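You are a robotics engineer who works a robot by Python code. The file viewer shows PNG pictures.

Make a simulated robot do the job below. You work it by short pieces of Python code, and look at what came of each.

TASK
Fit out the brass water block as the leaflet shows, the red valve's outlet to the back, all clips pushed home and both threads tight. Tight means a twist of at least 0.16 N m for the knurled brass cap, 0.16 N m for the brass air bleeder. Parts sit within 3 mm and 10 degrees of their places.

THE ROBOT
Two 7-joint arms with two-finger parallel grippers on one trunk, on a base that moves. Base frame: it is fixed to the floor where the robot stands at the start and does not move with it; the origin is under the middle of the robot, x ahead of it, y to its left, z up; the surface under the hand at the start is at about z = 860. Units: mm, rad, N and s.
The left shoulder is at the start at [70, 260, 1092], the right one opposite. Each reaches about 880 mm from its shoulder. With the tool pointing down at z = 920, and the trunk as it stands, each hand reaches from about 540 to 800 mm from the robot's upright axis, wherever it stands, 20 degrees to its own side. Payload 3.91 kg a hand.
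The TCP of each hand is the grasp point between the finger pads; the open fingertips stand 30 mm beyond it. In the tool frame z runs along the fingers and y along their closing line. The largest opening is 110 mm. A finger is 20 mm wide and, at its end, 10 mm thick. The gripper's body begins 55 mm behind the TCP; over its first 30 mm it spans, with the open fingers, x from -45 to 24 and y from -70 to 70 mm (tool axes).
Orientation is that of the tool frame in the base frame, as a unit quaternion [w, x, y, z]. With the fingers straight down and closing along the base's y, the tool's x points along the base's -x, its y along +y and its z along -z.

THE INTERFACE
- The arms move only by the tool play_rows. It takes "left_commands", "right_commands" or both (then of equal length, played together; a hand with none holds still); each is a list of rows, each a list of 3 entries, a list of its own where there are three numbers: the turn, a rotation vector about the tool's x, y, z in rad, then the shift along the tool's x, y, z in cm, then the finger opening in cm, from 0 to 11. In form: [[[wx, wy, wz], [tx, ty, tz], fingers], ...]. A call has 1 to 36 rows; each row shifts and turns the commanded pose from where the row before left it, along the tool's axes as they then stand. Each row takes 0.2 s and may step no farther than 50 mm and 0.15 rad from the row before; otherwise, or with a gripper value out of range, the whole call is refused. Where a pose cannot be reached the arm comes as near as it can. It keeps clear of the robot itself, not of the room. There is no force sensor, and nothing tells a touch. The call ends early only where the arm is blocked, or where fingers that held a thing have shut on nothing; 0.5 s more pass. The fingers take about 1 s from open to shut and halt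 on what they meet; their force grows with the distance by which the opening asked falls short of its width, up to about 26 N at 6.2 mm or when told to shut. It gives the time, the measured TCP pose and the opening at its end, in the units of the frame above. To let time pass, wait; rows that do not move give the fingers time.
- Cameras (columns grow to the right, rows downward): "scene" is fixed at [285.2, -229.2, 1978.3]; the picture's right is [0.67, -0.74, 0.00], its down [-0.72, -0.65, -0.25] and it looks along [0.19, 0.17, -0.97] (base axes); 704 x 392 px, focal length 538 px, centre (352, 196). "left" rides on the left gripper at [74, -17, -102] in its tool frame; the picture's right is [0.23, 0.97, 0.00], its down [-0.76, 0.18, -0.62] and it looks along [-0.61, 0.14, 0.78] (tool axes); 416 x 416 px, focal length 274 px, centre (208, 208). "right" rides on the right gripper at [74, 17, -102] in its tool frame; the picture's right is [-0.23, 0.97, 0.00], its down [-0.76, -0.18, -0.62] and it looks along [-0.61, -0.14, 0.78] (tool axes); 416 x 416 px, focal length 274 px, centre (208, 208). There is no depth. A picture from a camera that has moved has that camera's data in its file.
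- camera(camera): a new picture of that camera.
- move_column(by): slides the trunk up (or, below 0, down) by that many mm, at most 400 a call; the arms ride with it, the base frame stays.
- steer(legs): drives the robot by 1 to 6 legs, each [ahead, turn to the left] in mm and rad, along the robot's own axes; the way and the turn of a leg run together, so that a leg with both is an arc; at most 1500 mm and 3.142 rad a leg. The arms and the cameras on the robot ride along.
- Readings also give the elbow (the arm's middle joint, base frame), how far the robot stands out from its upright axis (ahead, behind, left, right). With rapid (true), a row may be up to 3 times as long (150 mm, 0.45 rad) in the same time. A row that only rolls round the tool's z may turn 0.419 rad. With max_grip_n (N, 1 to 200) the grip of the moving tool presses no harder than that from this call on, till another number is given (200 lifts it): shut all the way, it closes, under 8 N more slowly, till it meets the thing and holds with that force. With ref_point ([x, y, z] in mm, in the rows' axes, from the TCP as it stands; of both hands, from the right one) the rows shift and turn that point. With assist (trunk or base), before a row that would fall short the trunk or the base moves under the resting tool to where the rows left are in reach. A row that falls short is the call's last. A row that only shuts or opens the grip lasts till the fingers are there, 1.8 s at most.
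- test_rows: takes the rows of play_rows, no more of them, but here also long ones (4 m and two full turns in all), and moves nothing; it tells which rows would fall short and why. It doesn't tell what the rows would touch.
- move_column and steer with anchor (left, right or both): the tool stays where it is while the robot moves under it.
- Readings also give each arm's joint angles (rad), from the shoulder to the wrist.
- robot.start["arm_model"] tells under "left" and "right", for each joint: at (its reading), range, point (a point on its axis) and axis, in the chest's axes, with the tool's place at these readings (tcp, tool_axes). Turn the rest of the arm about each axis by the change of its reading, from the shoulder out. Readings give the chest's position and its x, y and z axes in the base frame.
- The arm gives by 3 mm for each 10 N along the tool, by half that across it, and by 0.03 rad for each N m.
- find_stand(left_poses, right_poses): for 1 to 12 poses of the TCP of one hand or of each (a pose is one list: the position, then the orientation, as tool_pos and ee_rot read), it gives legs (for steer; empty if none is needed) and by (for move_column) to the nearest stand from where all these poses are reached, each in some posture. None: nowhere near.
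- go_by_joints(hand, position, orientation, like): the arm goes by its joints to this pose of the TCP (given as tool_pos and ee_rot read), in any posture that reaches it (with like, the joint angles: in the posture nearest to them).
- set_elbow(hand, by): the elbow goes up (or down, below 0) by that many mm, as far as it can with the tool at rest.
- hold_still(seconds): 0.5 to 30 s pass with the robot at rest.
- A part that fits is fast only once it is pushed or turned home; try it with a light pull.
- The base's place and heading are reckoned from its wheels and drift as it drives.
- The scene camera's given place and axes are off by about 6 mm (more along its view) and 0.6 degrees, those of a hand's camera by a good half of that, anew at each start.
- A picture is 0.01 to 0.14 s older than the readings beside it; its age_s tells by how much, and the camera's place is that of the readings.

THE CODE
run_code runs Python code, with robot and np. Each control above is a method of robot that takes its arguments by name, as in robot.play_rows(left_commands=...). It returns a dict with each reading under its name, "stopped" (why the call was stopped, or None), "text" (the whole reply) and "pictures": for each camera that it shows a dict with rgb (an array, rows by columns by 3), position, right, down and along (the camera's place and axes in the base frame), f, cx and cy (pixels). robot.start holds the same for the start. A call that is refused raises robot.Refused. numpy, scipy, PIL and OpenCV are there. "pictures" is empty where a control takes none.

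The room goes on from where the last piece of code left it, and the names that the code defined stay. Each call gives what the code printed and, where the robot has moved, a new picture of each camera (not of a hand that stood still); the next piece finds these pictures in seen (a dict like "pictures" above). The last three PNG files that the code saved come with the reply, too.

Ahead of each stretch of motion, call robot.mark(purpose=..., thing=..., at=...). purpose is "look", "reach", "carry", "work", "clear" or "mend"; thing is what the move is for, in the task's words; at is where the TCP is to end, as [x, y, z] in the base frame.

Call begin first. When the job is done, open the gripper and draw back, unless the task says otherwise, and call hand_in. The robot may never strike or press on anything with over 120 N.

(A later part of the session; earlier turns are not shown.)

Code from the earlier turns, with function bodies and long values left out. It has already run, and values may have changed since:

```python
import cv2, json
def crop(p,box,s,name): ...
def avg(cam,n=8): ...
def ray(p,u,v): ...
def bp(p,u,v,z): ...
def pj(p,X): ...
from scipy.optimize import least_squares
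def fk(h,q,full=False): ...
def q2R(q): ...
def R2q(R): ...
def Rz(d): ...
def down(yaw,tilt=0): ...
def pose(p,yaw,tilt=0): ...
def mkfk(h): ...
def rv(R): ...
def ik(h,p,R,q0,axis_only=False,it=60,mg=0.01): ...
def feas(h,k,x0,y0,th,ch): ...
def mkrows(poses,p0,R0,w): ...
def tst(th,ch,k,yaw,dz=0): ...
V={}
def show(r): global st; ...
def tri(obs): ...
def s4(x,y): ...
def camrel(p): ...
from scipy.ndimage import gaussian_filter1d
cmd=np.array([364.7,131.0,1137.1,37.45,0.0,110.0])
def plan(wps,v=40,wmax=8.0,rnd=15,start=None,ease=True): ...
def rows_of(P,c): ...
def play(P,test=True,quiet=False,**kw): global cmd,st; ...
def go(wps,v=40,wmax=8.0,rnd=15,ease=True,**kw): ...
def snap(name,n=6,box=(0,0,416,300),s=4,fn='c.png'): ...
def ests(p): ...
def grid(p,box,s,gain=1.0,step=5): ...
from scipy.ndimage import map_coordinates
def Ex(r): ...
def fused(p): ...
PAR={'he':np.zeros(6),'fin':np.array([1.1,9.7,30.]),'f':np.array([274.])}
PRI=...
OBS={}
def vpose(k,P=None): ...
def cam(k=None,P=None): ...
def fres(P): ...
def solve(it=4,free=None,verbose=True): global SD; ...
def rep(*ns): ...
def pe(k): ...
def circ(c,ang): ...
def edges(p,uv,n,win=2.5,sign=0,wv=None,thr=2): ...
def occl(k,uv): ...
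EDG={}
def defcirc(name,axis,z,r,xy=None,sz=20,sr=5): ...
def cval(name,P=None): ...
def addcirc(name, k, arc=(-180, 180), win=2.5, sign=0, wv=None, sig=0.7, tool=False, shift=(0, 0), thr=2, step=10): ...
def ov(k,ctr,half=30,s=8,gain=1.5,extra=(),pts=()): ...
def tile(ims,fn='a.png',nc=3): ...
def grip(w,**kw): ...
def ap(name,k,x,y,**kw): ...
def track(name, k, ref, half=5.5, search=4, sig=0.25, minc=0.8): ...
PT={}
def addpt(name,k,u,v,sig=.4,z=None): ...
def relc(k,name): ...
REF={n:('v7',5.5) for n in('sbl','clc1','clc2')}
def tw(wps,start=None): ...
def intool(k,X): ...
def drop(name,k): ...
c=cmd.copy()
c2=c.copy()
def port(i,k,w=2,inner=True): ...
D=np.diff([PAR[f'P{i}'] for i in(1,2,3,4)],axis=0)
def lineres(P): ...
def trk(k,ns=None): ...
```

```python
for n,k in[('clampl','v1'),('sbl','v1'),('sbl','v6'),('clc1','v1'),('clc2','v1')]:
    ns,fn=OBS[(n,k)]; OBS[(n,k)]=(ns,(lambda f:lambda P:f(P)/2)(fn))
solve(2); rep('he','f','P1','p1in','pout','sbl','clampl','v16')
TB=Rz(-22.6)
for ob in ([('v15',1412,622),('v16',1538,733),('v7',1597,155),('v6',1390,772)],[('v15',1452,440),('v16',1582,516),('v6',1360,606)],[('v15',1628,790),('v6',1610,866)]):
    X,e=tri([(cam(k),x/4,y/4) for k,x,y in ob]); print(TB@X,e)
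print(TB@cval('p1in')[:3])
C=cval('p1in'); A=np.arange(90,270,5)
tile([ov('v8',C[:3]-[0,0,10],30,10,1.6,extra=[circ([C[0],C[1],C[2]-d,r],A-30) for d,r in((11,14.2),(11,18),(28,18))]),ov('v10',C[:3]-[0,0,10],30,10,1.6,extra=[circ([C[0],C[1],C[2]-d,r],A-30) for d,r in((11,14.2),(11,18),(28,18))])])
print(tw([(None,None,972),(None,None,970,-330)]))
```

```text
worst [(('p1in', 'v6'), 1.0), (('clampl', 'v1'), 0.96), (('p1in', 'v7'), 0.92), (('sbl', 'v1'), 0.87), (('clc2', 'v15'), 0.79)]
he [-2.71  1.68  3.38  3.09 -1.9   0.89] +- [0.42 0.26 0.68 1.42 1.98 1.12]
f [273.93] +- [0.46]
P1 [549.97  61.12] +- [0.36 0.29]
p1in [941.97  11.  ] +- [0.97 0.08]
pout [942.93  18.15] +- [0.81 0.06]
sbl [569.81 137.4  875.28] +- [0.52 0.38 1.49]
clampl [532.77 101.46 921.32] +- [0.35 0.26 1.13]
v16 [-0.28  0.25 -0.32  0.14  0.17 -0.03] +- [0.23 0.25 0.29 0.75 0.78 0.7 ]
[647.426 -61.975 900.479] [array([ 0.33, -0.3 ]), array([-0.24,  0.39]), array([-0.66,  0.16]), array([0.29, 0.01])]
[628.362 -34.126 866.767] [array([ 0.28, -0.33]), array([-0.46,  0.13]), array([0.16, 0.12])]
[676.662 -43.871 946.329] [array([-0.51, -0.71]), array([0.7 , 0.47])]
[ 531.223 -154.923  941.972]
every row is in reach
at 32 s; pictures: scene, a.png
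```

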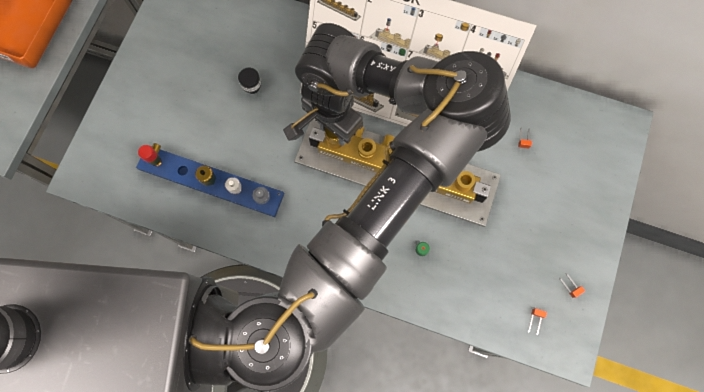

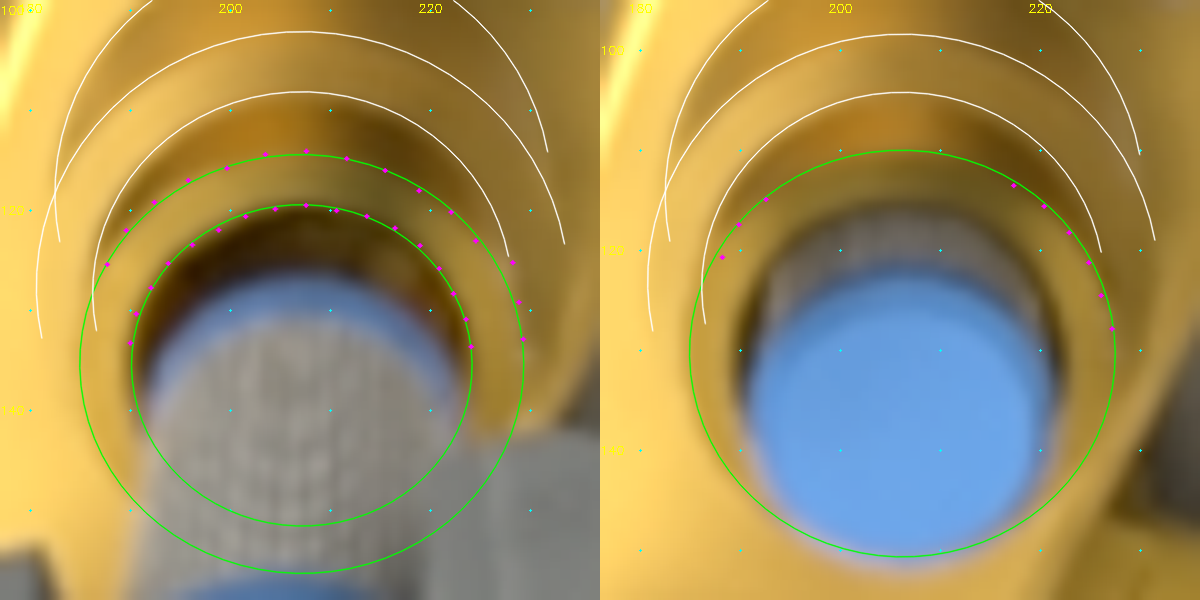

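```python
go([(548.8,60.9,972.5,3)],v=5)
def loc(k,ports=(),it=2,full=False):
    vpose(k); fr=None if full else [k]
    trk(k); solve(it,free=fr,verbose=False)
    if ports:
        for w in(2.5,1.5):
            for i in ports: port(i,k,w)
            solve(it,free=fr,verbose=False)
    t,R=vpose(k); c=V[k]['cmd']; print(k,'TCP',t.round(2),'act-cmd',(t-c[:3]).round(2),'rot mrad',(1000*rv(R@down(c[3],c[4]).T)).round(1))
snap('v17'); loc('v17',(2,3))
tile([grid(V[k],(150,100,260,230),6,1.6,10) for k in('v16','v17')])
```

```text
t 33.5 stopped None pos [549.0, 61.1, 977.2] yaw 2.86 z [ 0.008  0.    -1.   ] w 38.5
   q [1.679, 0.688, -2.051, 1.939, -1.159, -0.072, -2.889] chest [-2.1, 0.6, 1318.2] base [-1.6, -0.2, 0.656]
   cmd [548.8  60.9 972.5   3.    0.    0. ] meas-cmd [0.2 0.2 4.7] rot(mrad) [ 0.2 -8.  -2.4] w 38.5
[('sbl', [-0.09, -0.24], 0.95), ('clc1', [0.06, -0.06], 0.97), ('clampl', [-0.17, -0.25], 0.98)]
v17 TCP [548.96  60.7  976.66] act-cmd [ 0.16 -0.2   4.16] rot mrad [ 0.4 -7.6 -2.7]
at 34 s; pictures: scene, right, c.png, a.png
```

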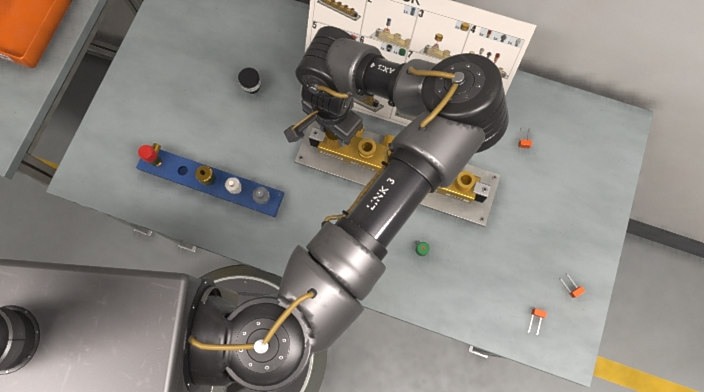

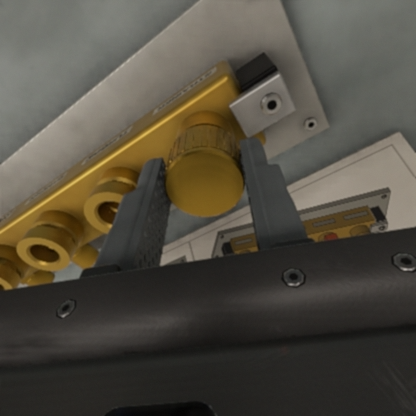

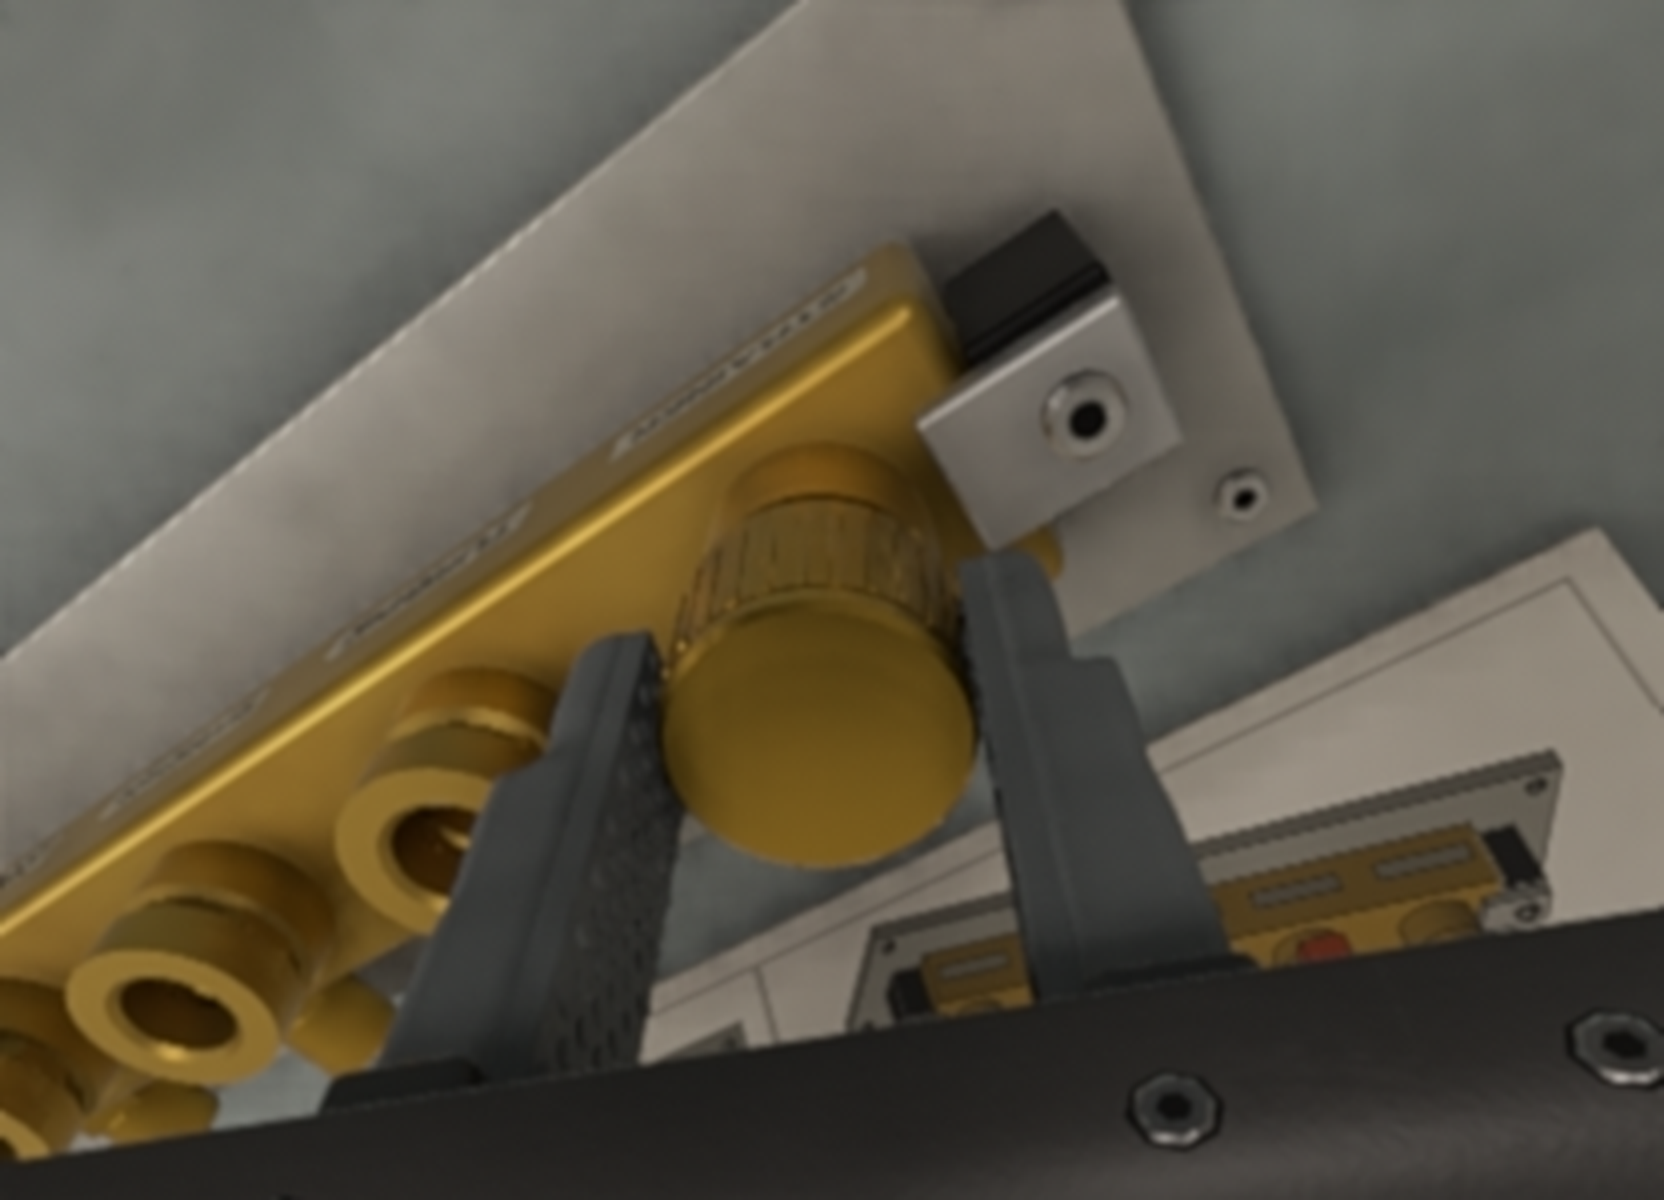

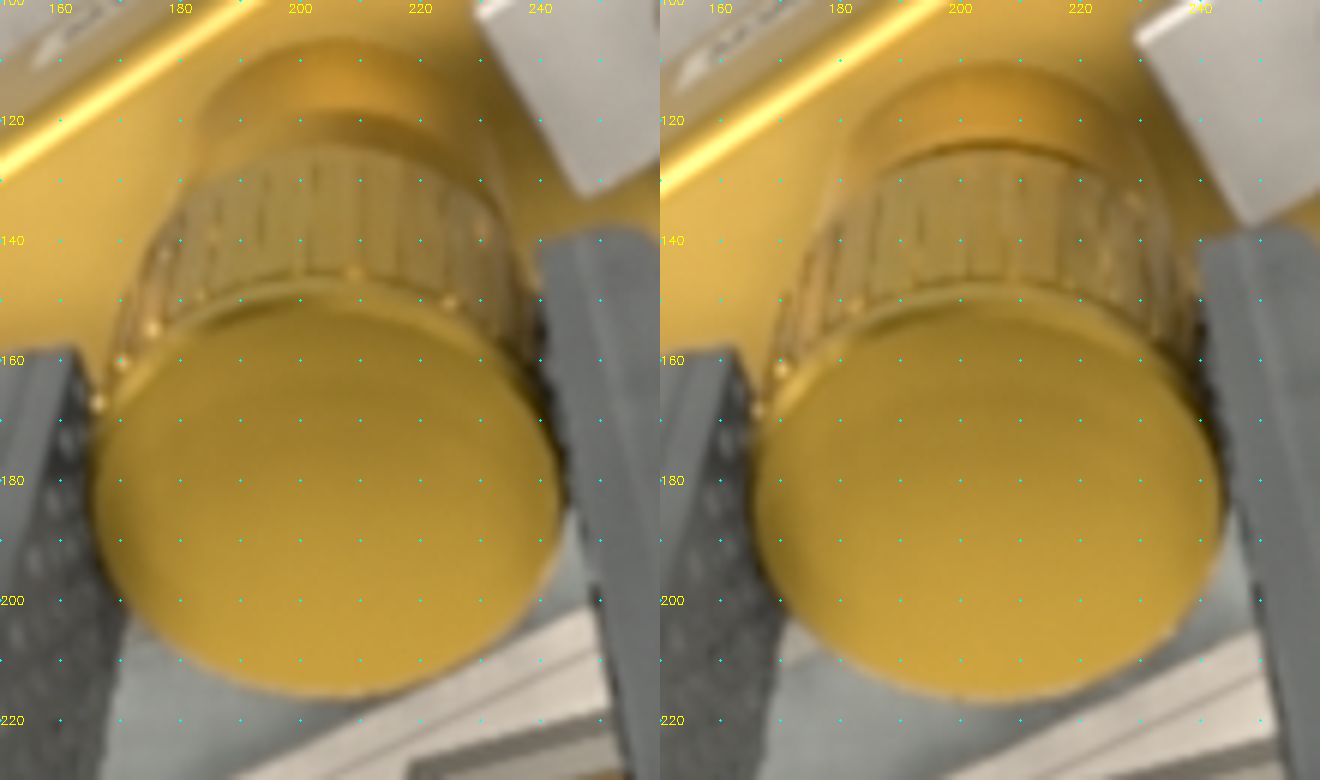

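```python
robot.mark(purpose='work',thing='knurled brass cap',at=[550,61,971])
def screw(A,off,yaw1,z1,step=8.3,**kw):
    n=int(np.ceil(abs(yaw1-cmd[3])/step)); P=[]
    for i in range(1,n+1):
        c=cmd.copy(); c[3]+=(yaw1-cmd[3])*i/n; c[2]+=(z1-cmd[2])*i/n; c[:2]=np.array(A)-(down(c[3])@np.r_[off,0])[:2]; P.append(c)
    return play(P,**kw)
A1=[549.6,61.2]
screw(A1,[-.8,0],-110,973)
snap('v18'); loc('v18')
tile([grid(V[k],(150,100,260,230),6,1.6,10) for k in('v17','v18')])
```

```text
t 36.7 stopped None pos [551.5, 61.4, 974.6] yaw -109.70 z [ 0.001 -0.002 -1.   ] w 38.4
   q [1.592, 0.71, -1.909, 1.916, -1.262, -0.094, -0.953] chest [0.6, 0.2, 1317.9] base [-1.6, -0.2, 0.656]
   cmd [ 549.874   61.952  973.    -110.       0.       0.   ] meas-cmd [ 1.626 -0.552  1.6  ] rot(mrad) [-1.6 -1.1  5.3] w 38.4
[('clc1', [0.85, 0.43], 0.82), ('clc2', [0.08, -0.43], 0.93), ('clampl', [1.11, -0.0], 0.96)]
v18 TCP [550.32  61.83 974.96] act-cmd [ 0.44 -0.12  1.96] rot mrad [-1.9 -1.4  4.9]
at 37 s; pictures: scene, right, c.png, a.png
```

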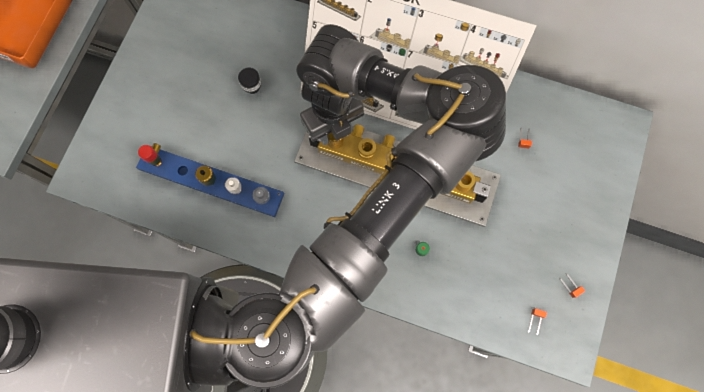

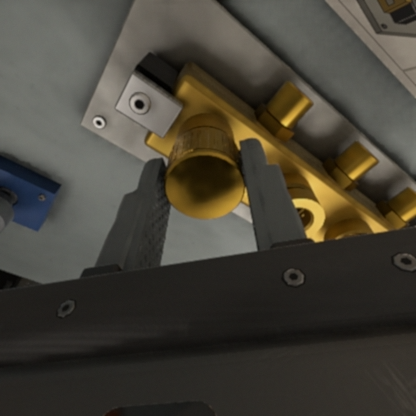

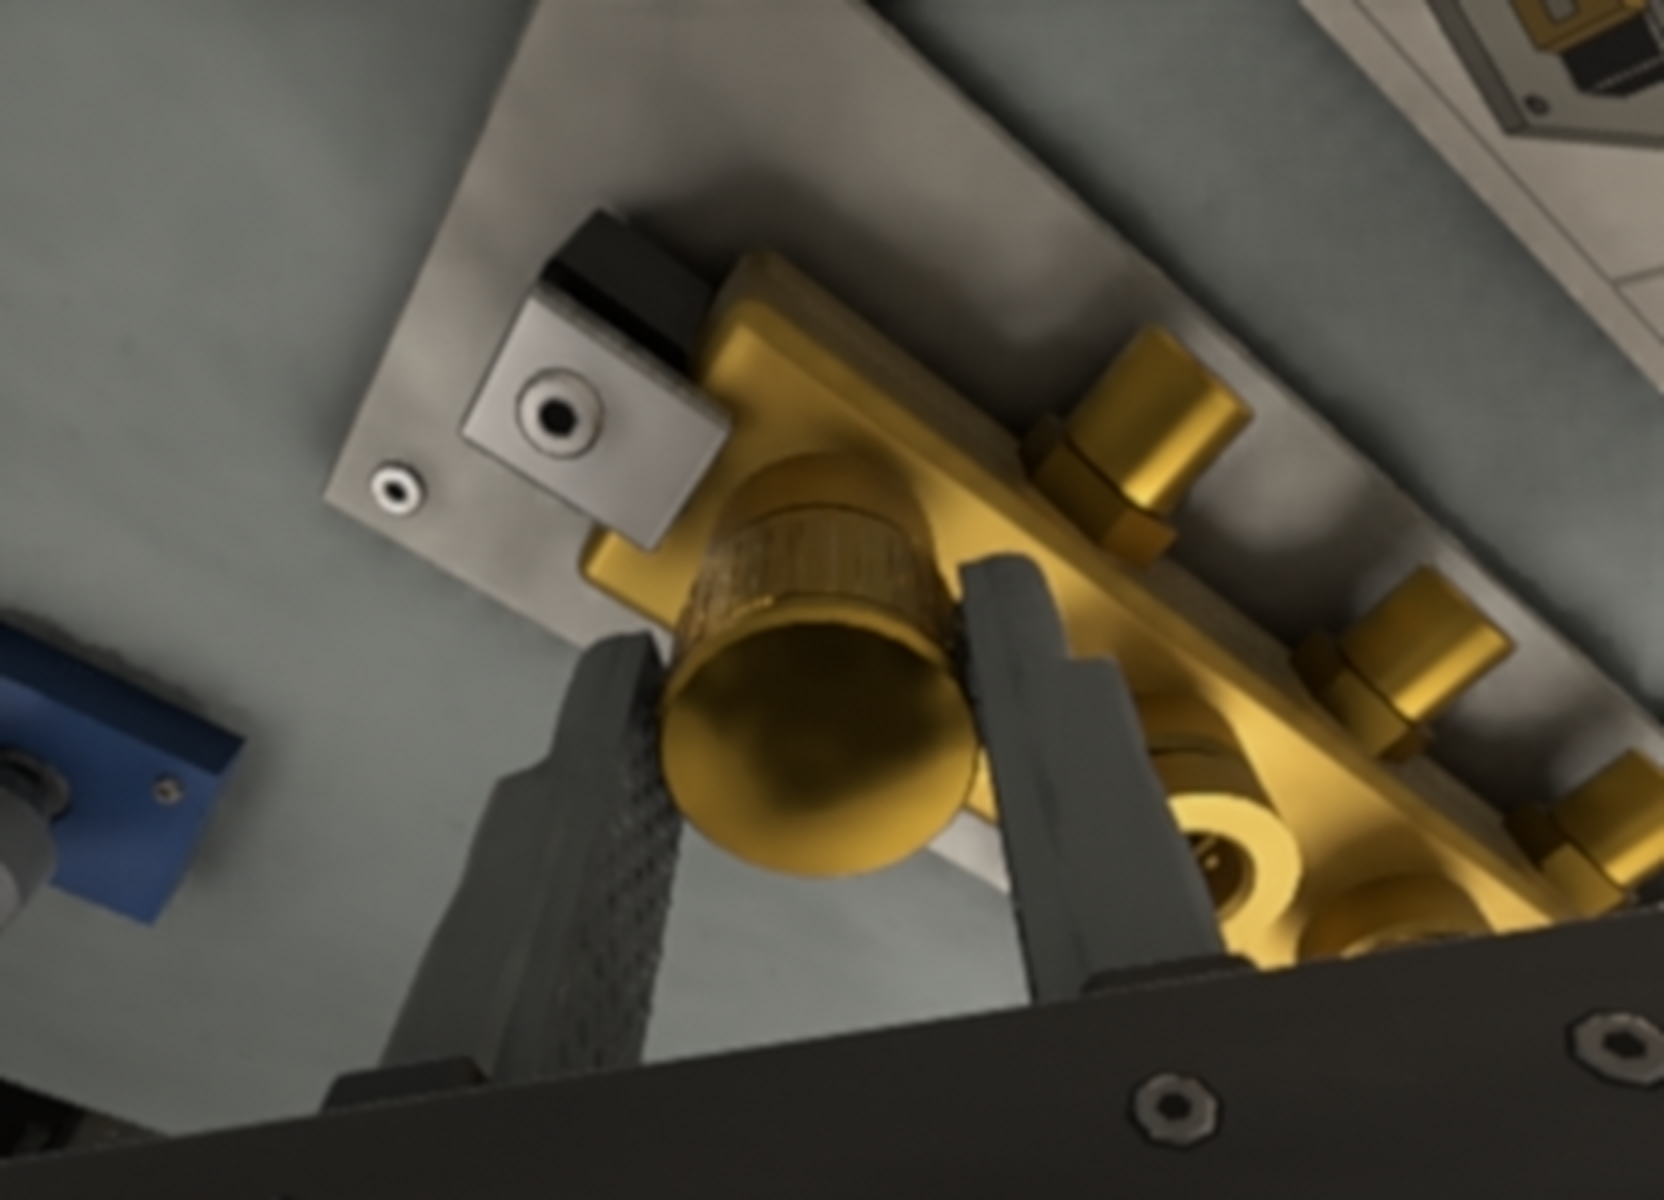

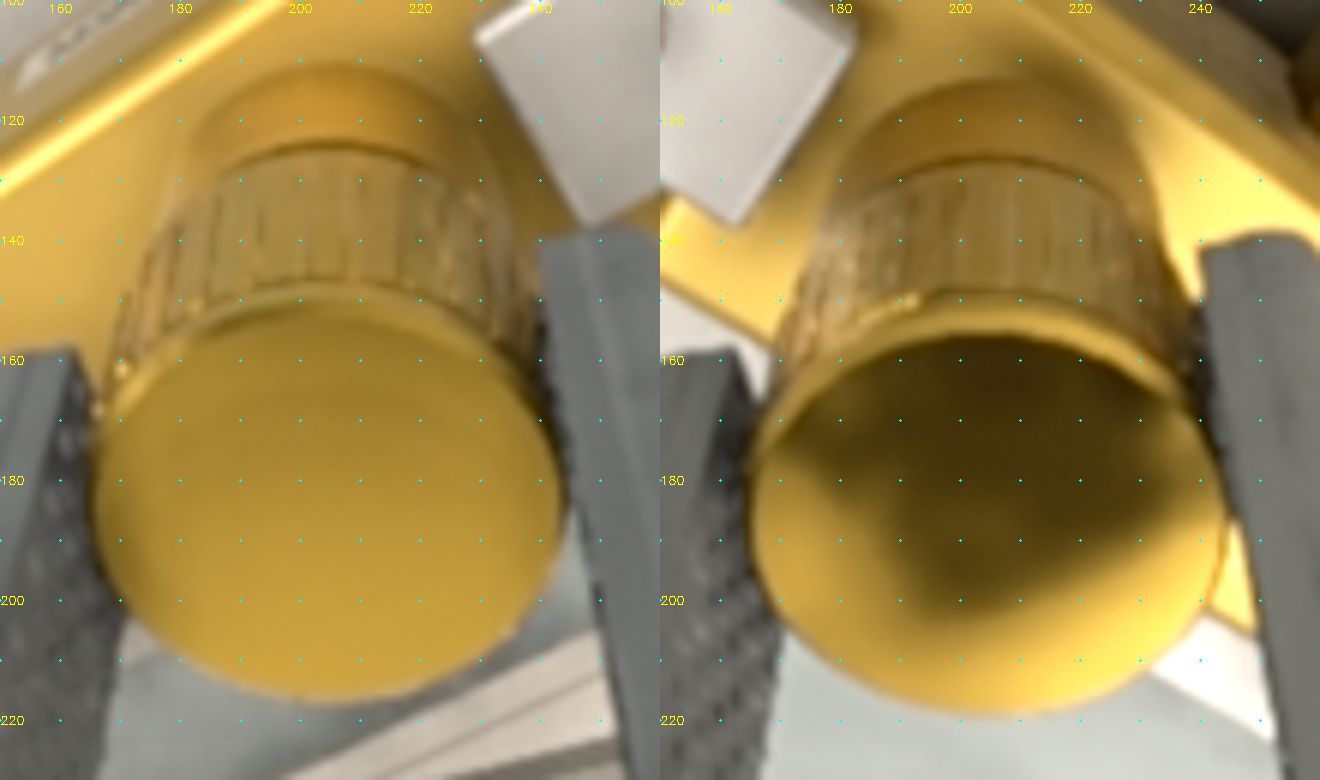

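```python
ap('sfl','v18',396,490,sig=.3); ap('sfl','v1',615,563,sig=.8); ap('trayscrew','v18',166,791,sig=.6); REF['sfl']=('v18',5.)
port(2,'v18',2); solve(3); trk('v18'); port(2,'v18',1.5); solve(2)
rep('he','P1','p1in','pout','clampl','sbl','sfl','v17','v18')
def fitrim(k,c0,arc=(-80,80),wv=(-1,0,1),sign=0,free=(2,),tool=False,wins=(4,1.5),thr=2,step=6):
    c=cam(None if tool else k); C=np.array(c0,float); free=list(free)
    for w in wins:
        a0=np.degrees(np.arctan2(C[1]-c['position'][1],C[0]-c['position'][0])); ang=a0+np.concatenate([np.arange(arc[i],arc[i+1]+.1,step) for i in range(0,len(arc),2)])
        uv=pj(c,circ(C,ang)); tg=pj(c,circ(C,ang+1))-pj(c,circ(C,ang-1)); n=np.c_[tg[:,1],-tg[:,0]]; n/=np.linalg.norm(n,axis=1)[:,None]; n*=np.sign(((uv-pj(c,C[:3]))*n).sum(1))[:,None]
        e,ok=edges(V[k],uv,n,w,sign,wv,thr); ok&=~occl(k,e); e,n,ang=e[ok],n[ok],ang[ok]
        def f(x):
            D=C.copy(); D[free]=x; return ((pj(c,circ(D,ang))-e)*n).sum(1)
        s=least_squares(f,C[free],loss='cauchy',f_scale=.5); C[free]=s.x
    EDG[('tmp',k)]=(e,tool)
    return C.round(2),len(e),round(float(np.median(abs(s.fun))),2)
def knurl(k,C,zs,r):
    c=cam(k); a0=np.degrees(np.arctan2(c['position'][1]-C[1],c['position'][0]-C[0])); A=np.arange(-60,60.1,.25)
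    uv=np.array([pj(c,circ([C[0],C[1],z,r],a0+A)) for z in zs]); G=V[k]['f32'].mean(2)
    I=map_coordinates(G,[uv[...,1]-.5,uv[...,0]-.5],order=3); return I/gaussian_filter1d(I,16,axis=1)
def capinfo(ks,fn='a.png'):
    ims=[]
    for k in ks:
        C,n,e=fitrim(k,[*PAR['P1'],vpose(k)[0][2]-10.5,19.0]); print(k,V[k]['cmd'][3],'TCP',vpose(k)[0].round(2),'cap',C,n,e,'in tool',intool(k,C).round(2))
        I=knurl(k,C,np.linspace(C[2]-22,C[2]-3,30),19.7); ims.append(cv2.resize(np.clip(128+(I-1)*600,0,255).astype(np.uint8),None,fx=3,fy=3)[...,None].repeat(3,2))
    tile(ims,fn,nc=1)
capinfo(['v16','v17','v18'])
```

```text
worst [(('trayscrew', 'v18'), 3.23), (('p1in', 'v6'), 0.99), (('p1in', 'v7'), 0.92), (('sbl', 'v1'), 0.81), (('clc2', 'v15'), 0.8)]
[('clc1', [-0.09, 0.31], 0.82), ('clc2', [0.03, -0.24], 0.93), ('clampl', [0.06, -0.07], 0.96)]
worst [(('trayscrew', 'v18'), 3.23), (('p1in', 'v6'), 0.99), (('p1in', 'v7'), 0.92), (('sbl', 'v1'), 0.81), (('clc2', 'v15'), 0.79)]
he [-2.68  1.59  3.5   2.66 -2.45  0.62] +- [0.39 0.25 0.66 1.35 1.85 1.09]
P1 [550.19  61.02] +- [0.3  0.26]
p1in [941.6   11.01] +- [0.89 0.08]
pout [942.59  18.16] +- [0.74 0.05]
clampl [533.09 101.38 920.42] +- [0.24 0.22 0.79]
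sbl [570.13 137.4  874.73] +- [0.41 0.35 1.22]
sfl [481.37 101.19 873.9 ] +- [0.72 0.35 1.43]
v17 [-0.07 -0.04  0.36 -0.    0.02 -0.12] +- [0.22 0.21 0.26 0.74 0.78 0.68]
v18 [-0.3   0.06  0.19 -0.07  0.11  0.33] +- [0.39 0.25 0.47 0.8  0.8  0.79]
v16 3.0 TCP [549.01  60.45 984.64] cap [550.19  61.02 973.    19.  ] 23 0.51 in tool [-1.18  0.54 11.64]
v17 3.0 TCP [549.06  60.61 976.47] cap [550.19  61.02 965.59  19.  ] 23 0.22 in tool [-1.07  0.36 10.89]
v18 -110.0 TCP [550.56  61.83 974.76] cap [550.19  61.02 965.78  19.  ] 22 0.19 in tool [-0.87 -0.1   8.98]
at 37 s; pictures: a.png
```

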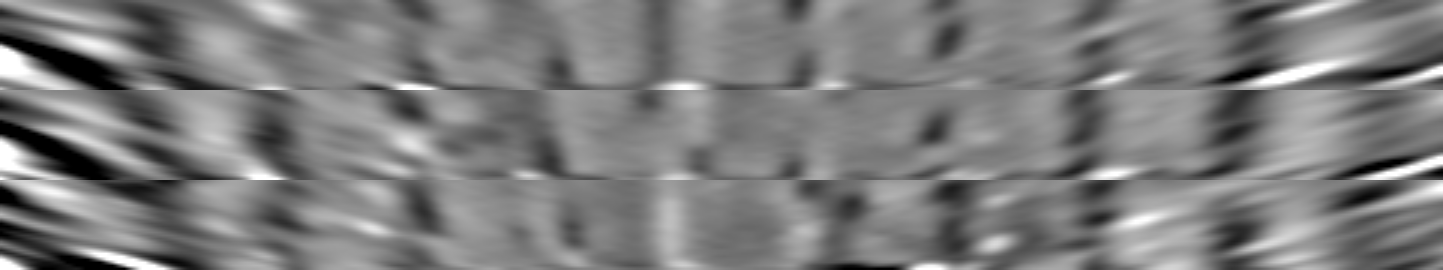

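```python
screw(A1,[-.9,0],-220,973)
snap('v19'); loc('v19',(2,),full=True)
capinfo(['v17','v18','v19'])
tile([grid(V[k],(150,100,260,230),5,1.6,10) for k in('v17','v18','v19')],'b.png')
rep('he','P1','trayscrew')
```

```text
t 39.9 stopped None pos [550.6, 59.3, 972.8] yaw 139.87 z [ 0.004 -0.001 -1.   ] w 38.2
   q [1.588, 0.716, -1.913, 1.918, -1.257, -0.099, 0.969] chest [0.6, 0.4, 1320.5] base [-1.7, -0.2, 0.656]
   cmd [ 550.289   60.621  973.    -220.       0.       0.   ] meas-cmd [ 0.311 -1.321 -0.2  ] rot(mrad) [-1.4 -3.8 -2.3] w 38.2
[('clc1', 'fail', -0.0), ('clampl', 'fail', 0.21)]
v19 TCP [550.75  60.19 972.62] act-cmd [ 0.46 -0.43 -0.38] rot mrad [-1.7 -3.  -2.4]
v17 3.0 TCP [548.99  60.52 976.48] cap [550.26  60.88 965.41  19.  ] 22 0.15 in tool [-1.2   0.3  11.08]
v18 -110.0 TCP [550.64  61.77 974.74] cap [550.26  60.88 965.61  19.  ] 22 0.19 in tool [-0.95 -0.08  9.13]
v19 -220.0 TCP [550.75  60.19 972.62] cap [550.26  60.88 963.57  19.  ] 22 0.26 in tool [-0.85 -0.21  9.04]
he [-2.8   1.59  3.63  2.84 -2.2   0.8 ] +- [0.34 0.24 0.63 1.33 1.77 1.09]
P1 [550.26  60.88] +- [0.24 0.21]
trayscrew [390.47  79.67 881.13] +- [0.4  0.37 0.99]
at 40 s; pictures: scene, right, c.png, a.png, b.png
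```

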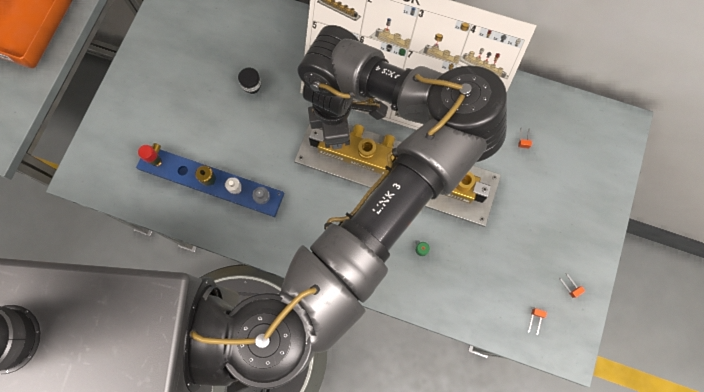

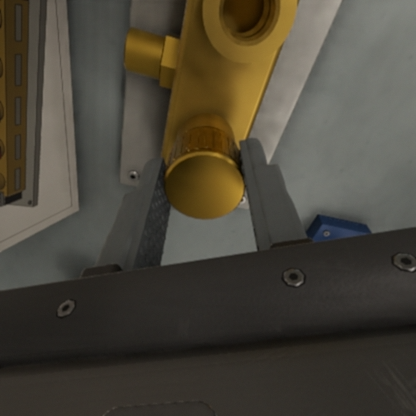

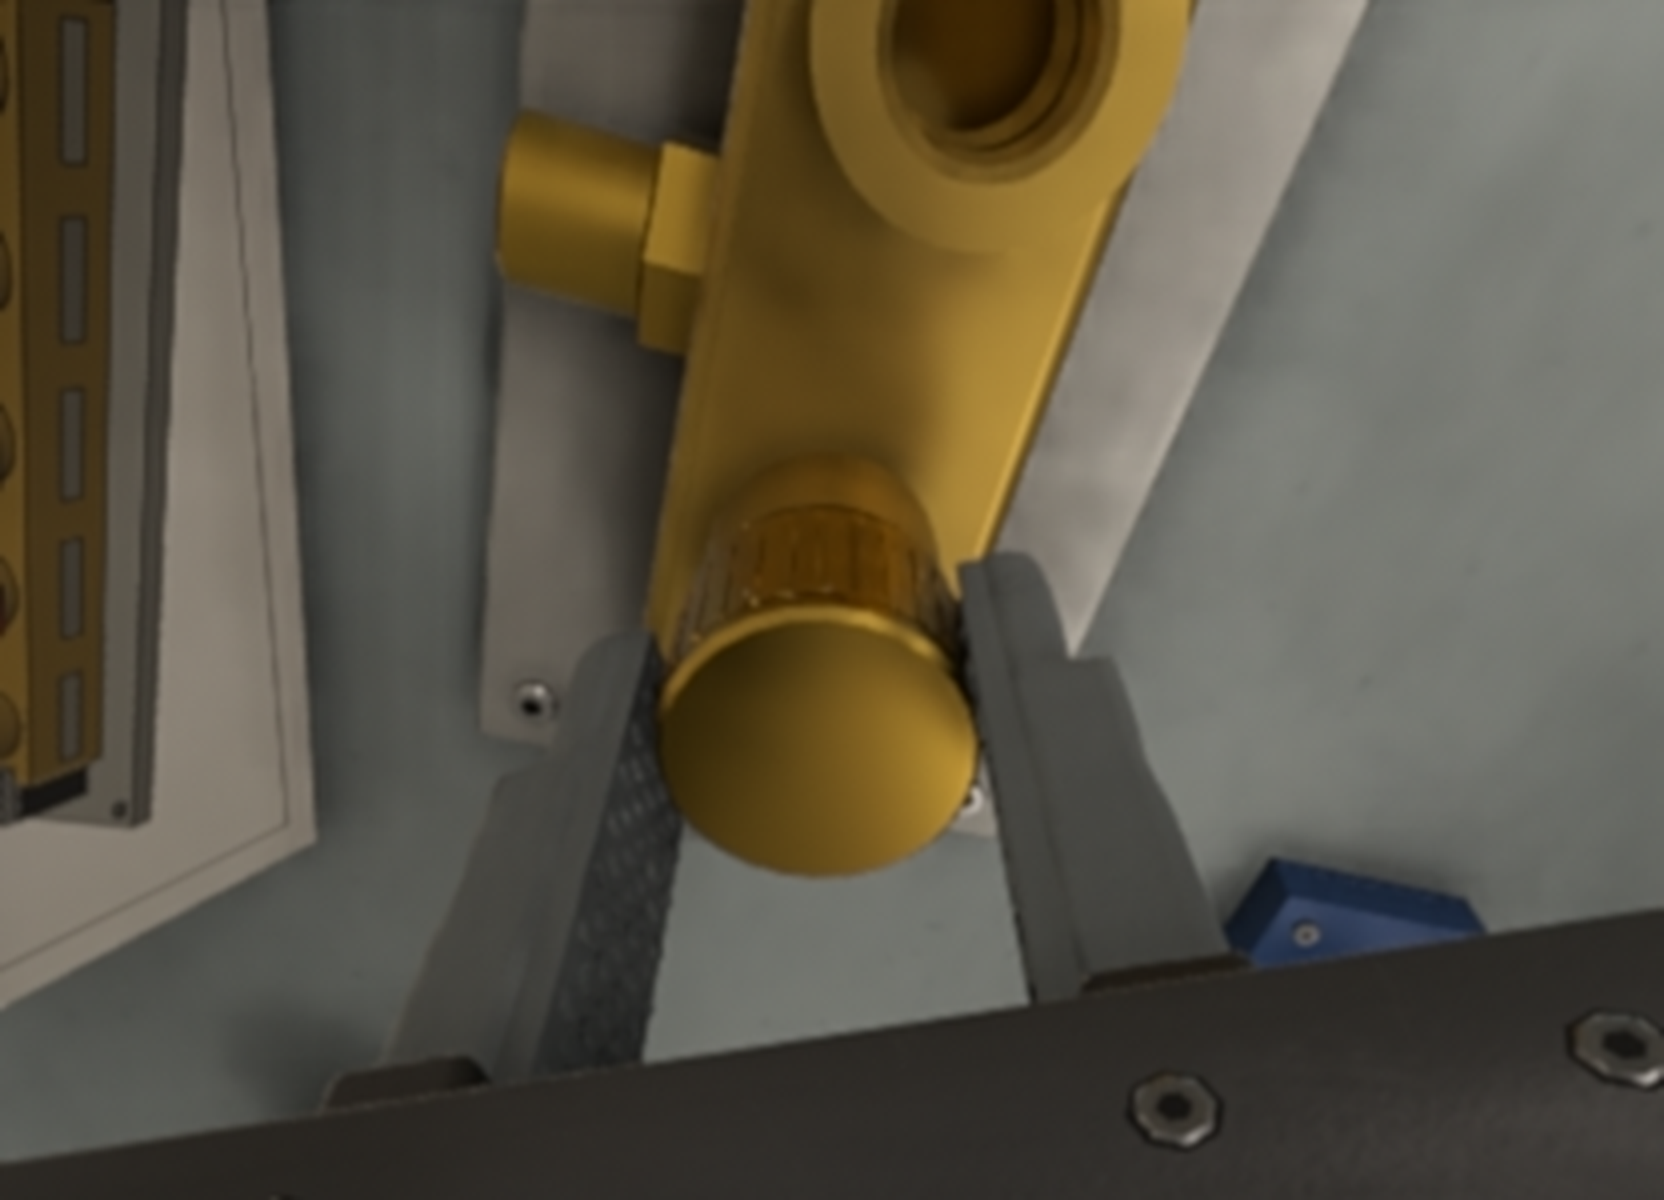

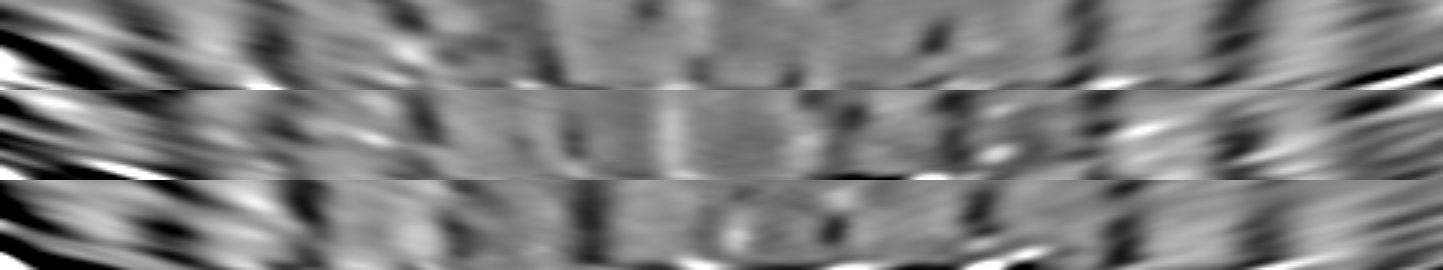

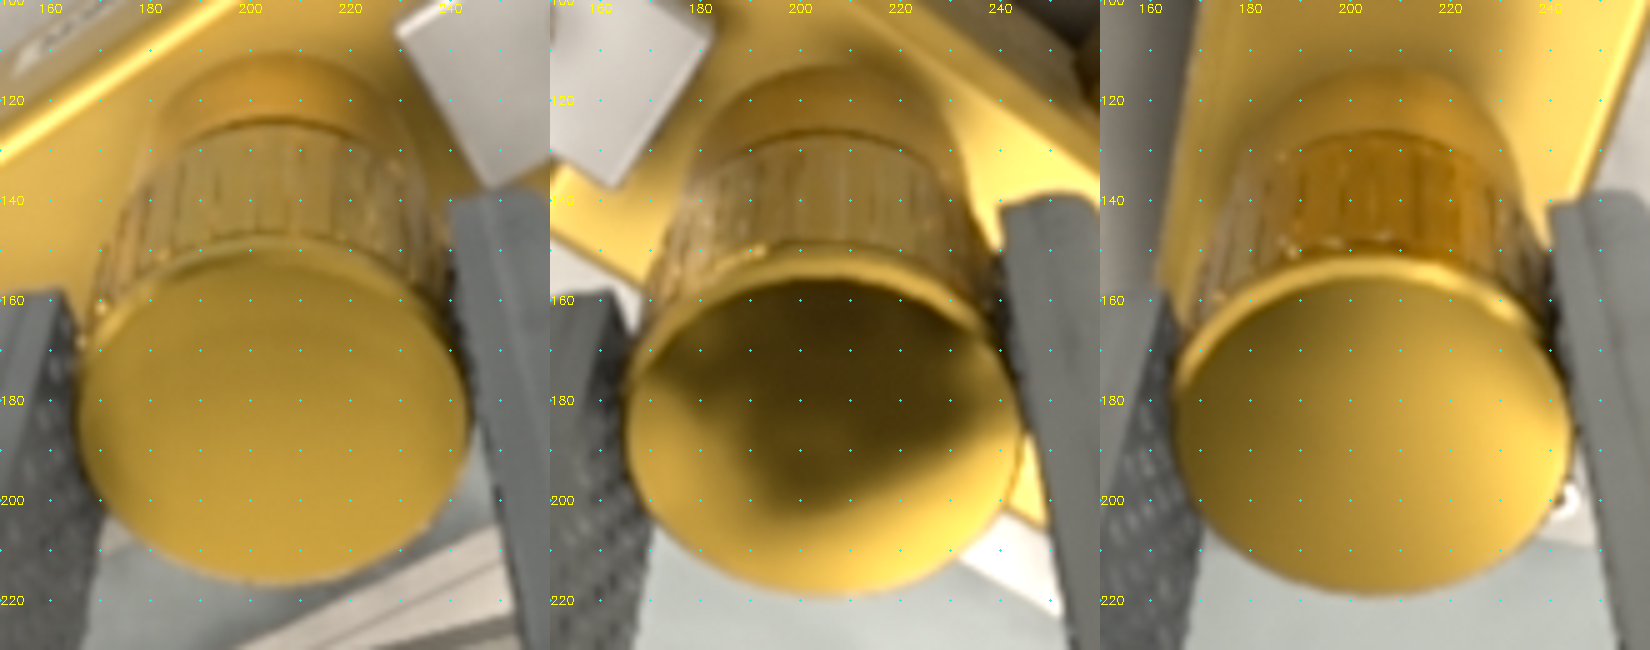

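```python
ap('sbl','v19',532,705,sig=.4); ap('trayscrew','v19',1306,935,sig=.6); ap('leafl','v19',316,840,sig=.6); ap('leafl','v15',1452,440,sig=.6); ap('leafl','v16',1582,516,sig=.6)
def lag(): return 1000*rv(q2R(st['right_ee_rot'])@down(cmd[3],cmd[4]).T)[2]
screw(A1,[-.9,0],-274,972.3)
snap('v20'); loc('v20',(2,))
if lag()<10:
    screw(A1,[-.9,0],-328,971.8)
    snap('v21'); loc('v21',(2,3))
solve(2)
capinfo([k for k in['v17','v18','v19','v20','v21'] if k in V])
rep('he','P1','trayscrew')
```

```text
t 41.6 stopped None pos [549.3, 59.5, 971.6] yaw 85.70 z [ 0.003 -0.    -1.   ] w 38.0
   q [1.59, 0.716, -1.913, 1.923, -1.258, -0.101, 1.92] chest [0.4, -0.1, 1318.5] base [-1.6, -0.2, 0.656]
   cmd [ 549.537   60.302  972.3   -274.       0.       0.   ] meas-cmd [-0.237 -0.802 -0.7  ] rot(mrad) [-0.1 -2.8 -5.2] w 38.0
[('sbl', 'fail', 0.22), ('clc2', 'fail', 0.41), ('sfl', 'fail', 0.3)]
v20 TCP [550.23  60.06 973.47] act-cmd [ 0.69 -0.24  1.17] rot mrad [-0.7 -3.8 -3.9]
t 43.4 stopped None pos [550.2, 58.8, 971.6] yaw 32.16 z [ 0.004  0.001 -1.   ] w 38.0
   q [1.59, 0.716, -1.915, 1.925, -1.253, -0.103, 2.857] chest [-0.0, 0.1, 1318.5] base [-1.6, -0.2, 0.656]
   cmd [ 548.837   60.723  971.8   -328.       0.       0.   ] meas-cmd [ 1.363 -1.923 -0.2  ] rot(mrad) [ 1.1 -3.8  2.8] w 38.0
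[('sfl', 'fail', 0.37)]
v21 TCP [550.43  60.84 972.8 ] act-cmd [1.6  0.11 1.  ] rot mrad [ 1.1 -3.5  2. ]
worst [(('trayscrew', 'v18'), 2.93), (('pin@2', 'v20'), 1.61), (('trayscrew', 'v19'), 1.53), (('leafl', 'v19'), 1.32), (('p1in', 'v6'), 1.03)]
v17 3.0 TCP [548.84  60.36 976.3 ] cap [550.22  60.7  965.05  19.  ] 22 0.22 in tool [-1.31  0.27 11.26]
v18 -110.0 TCP [550.77  61.71 974.58] cap [550.22  60.7  965.24  19.  ] 22 0.23 in tool [-1.12 -0.2   9.35]
v19 -220.0 TCP [550.74  59.85 972.93] cap [550.22  60.7  963.7   19.  ] 22 0.25 in tool [-0.98 -0.31  9.23]
v20 -274.0 TCP [550.14  59.83 973.24] cap [550.22  60.7  964.28  19.  ] 22 0.16 in tool [-0.88  0.02  8.96]
v21 -328.0 TCP [550.28  60.64 972.63] cap [550.22  60.7  964.74  19.  ] 21 0.13 in tool [0.05 0.09 7.89]
he [-2.91  1.56  3.7   2.71 -1.8   1.  ] +- [0.31 0.2  0.61 1.04 1.5  1.05]
P1 [550.22  60.7 ] +- [0.22 0.19]
trayscrew [390.6   79.55 879.84] +- [0.38 0.34 0.86]
at 43 s; pictures: scene, right, c.png, a.png
```

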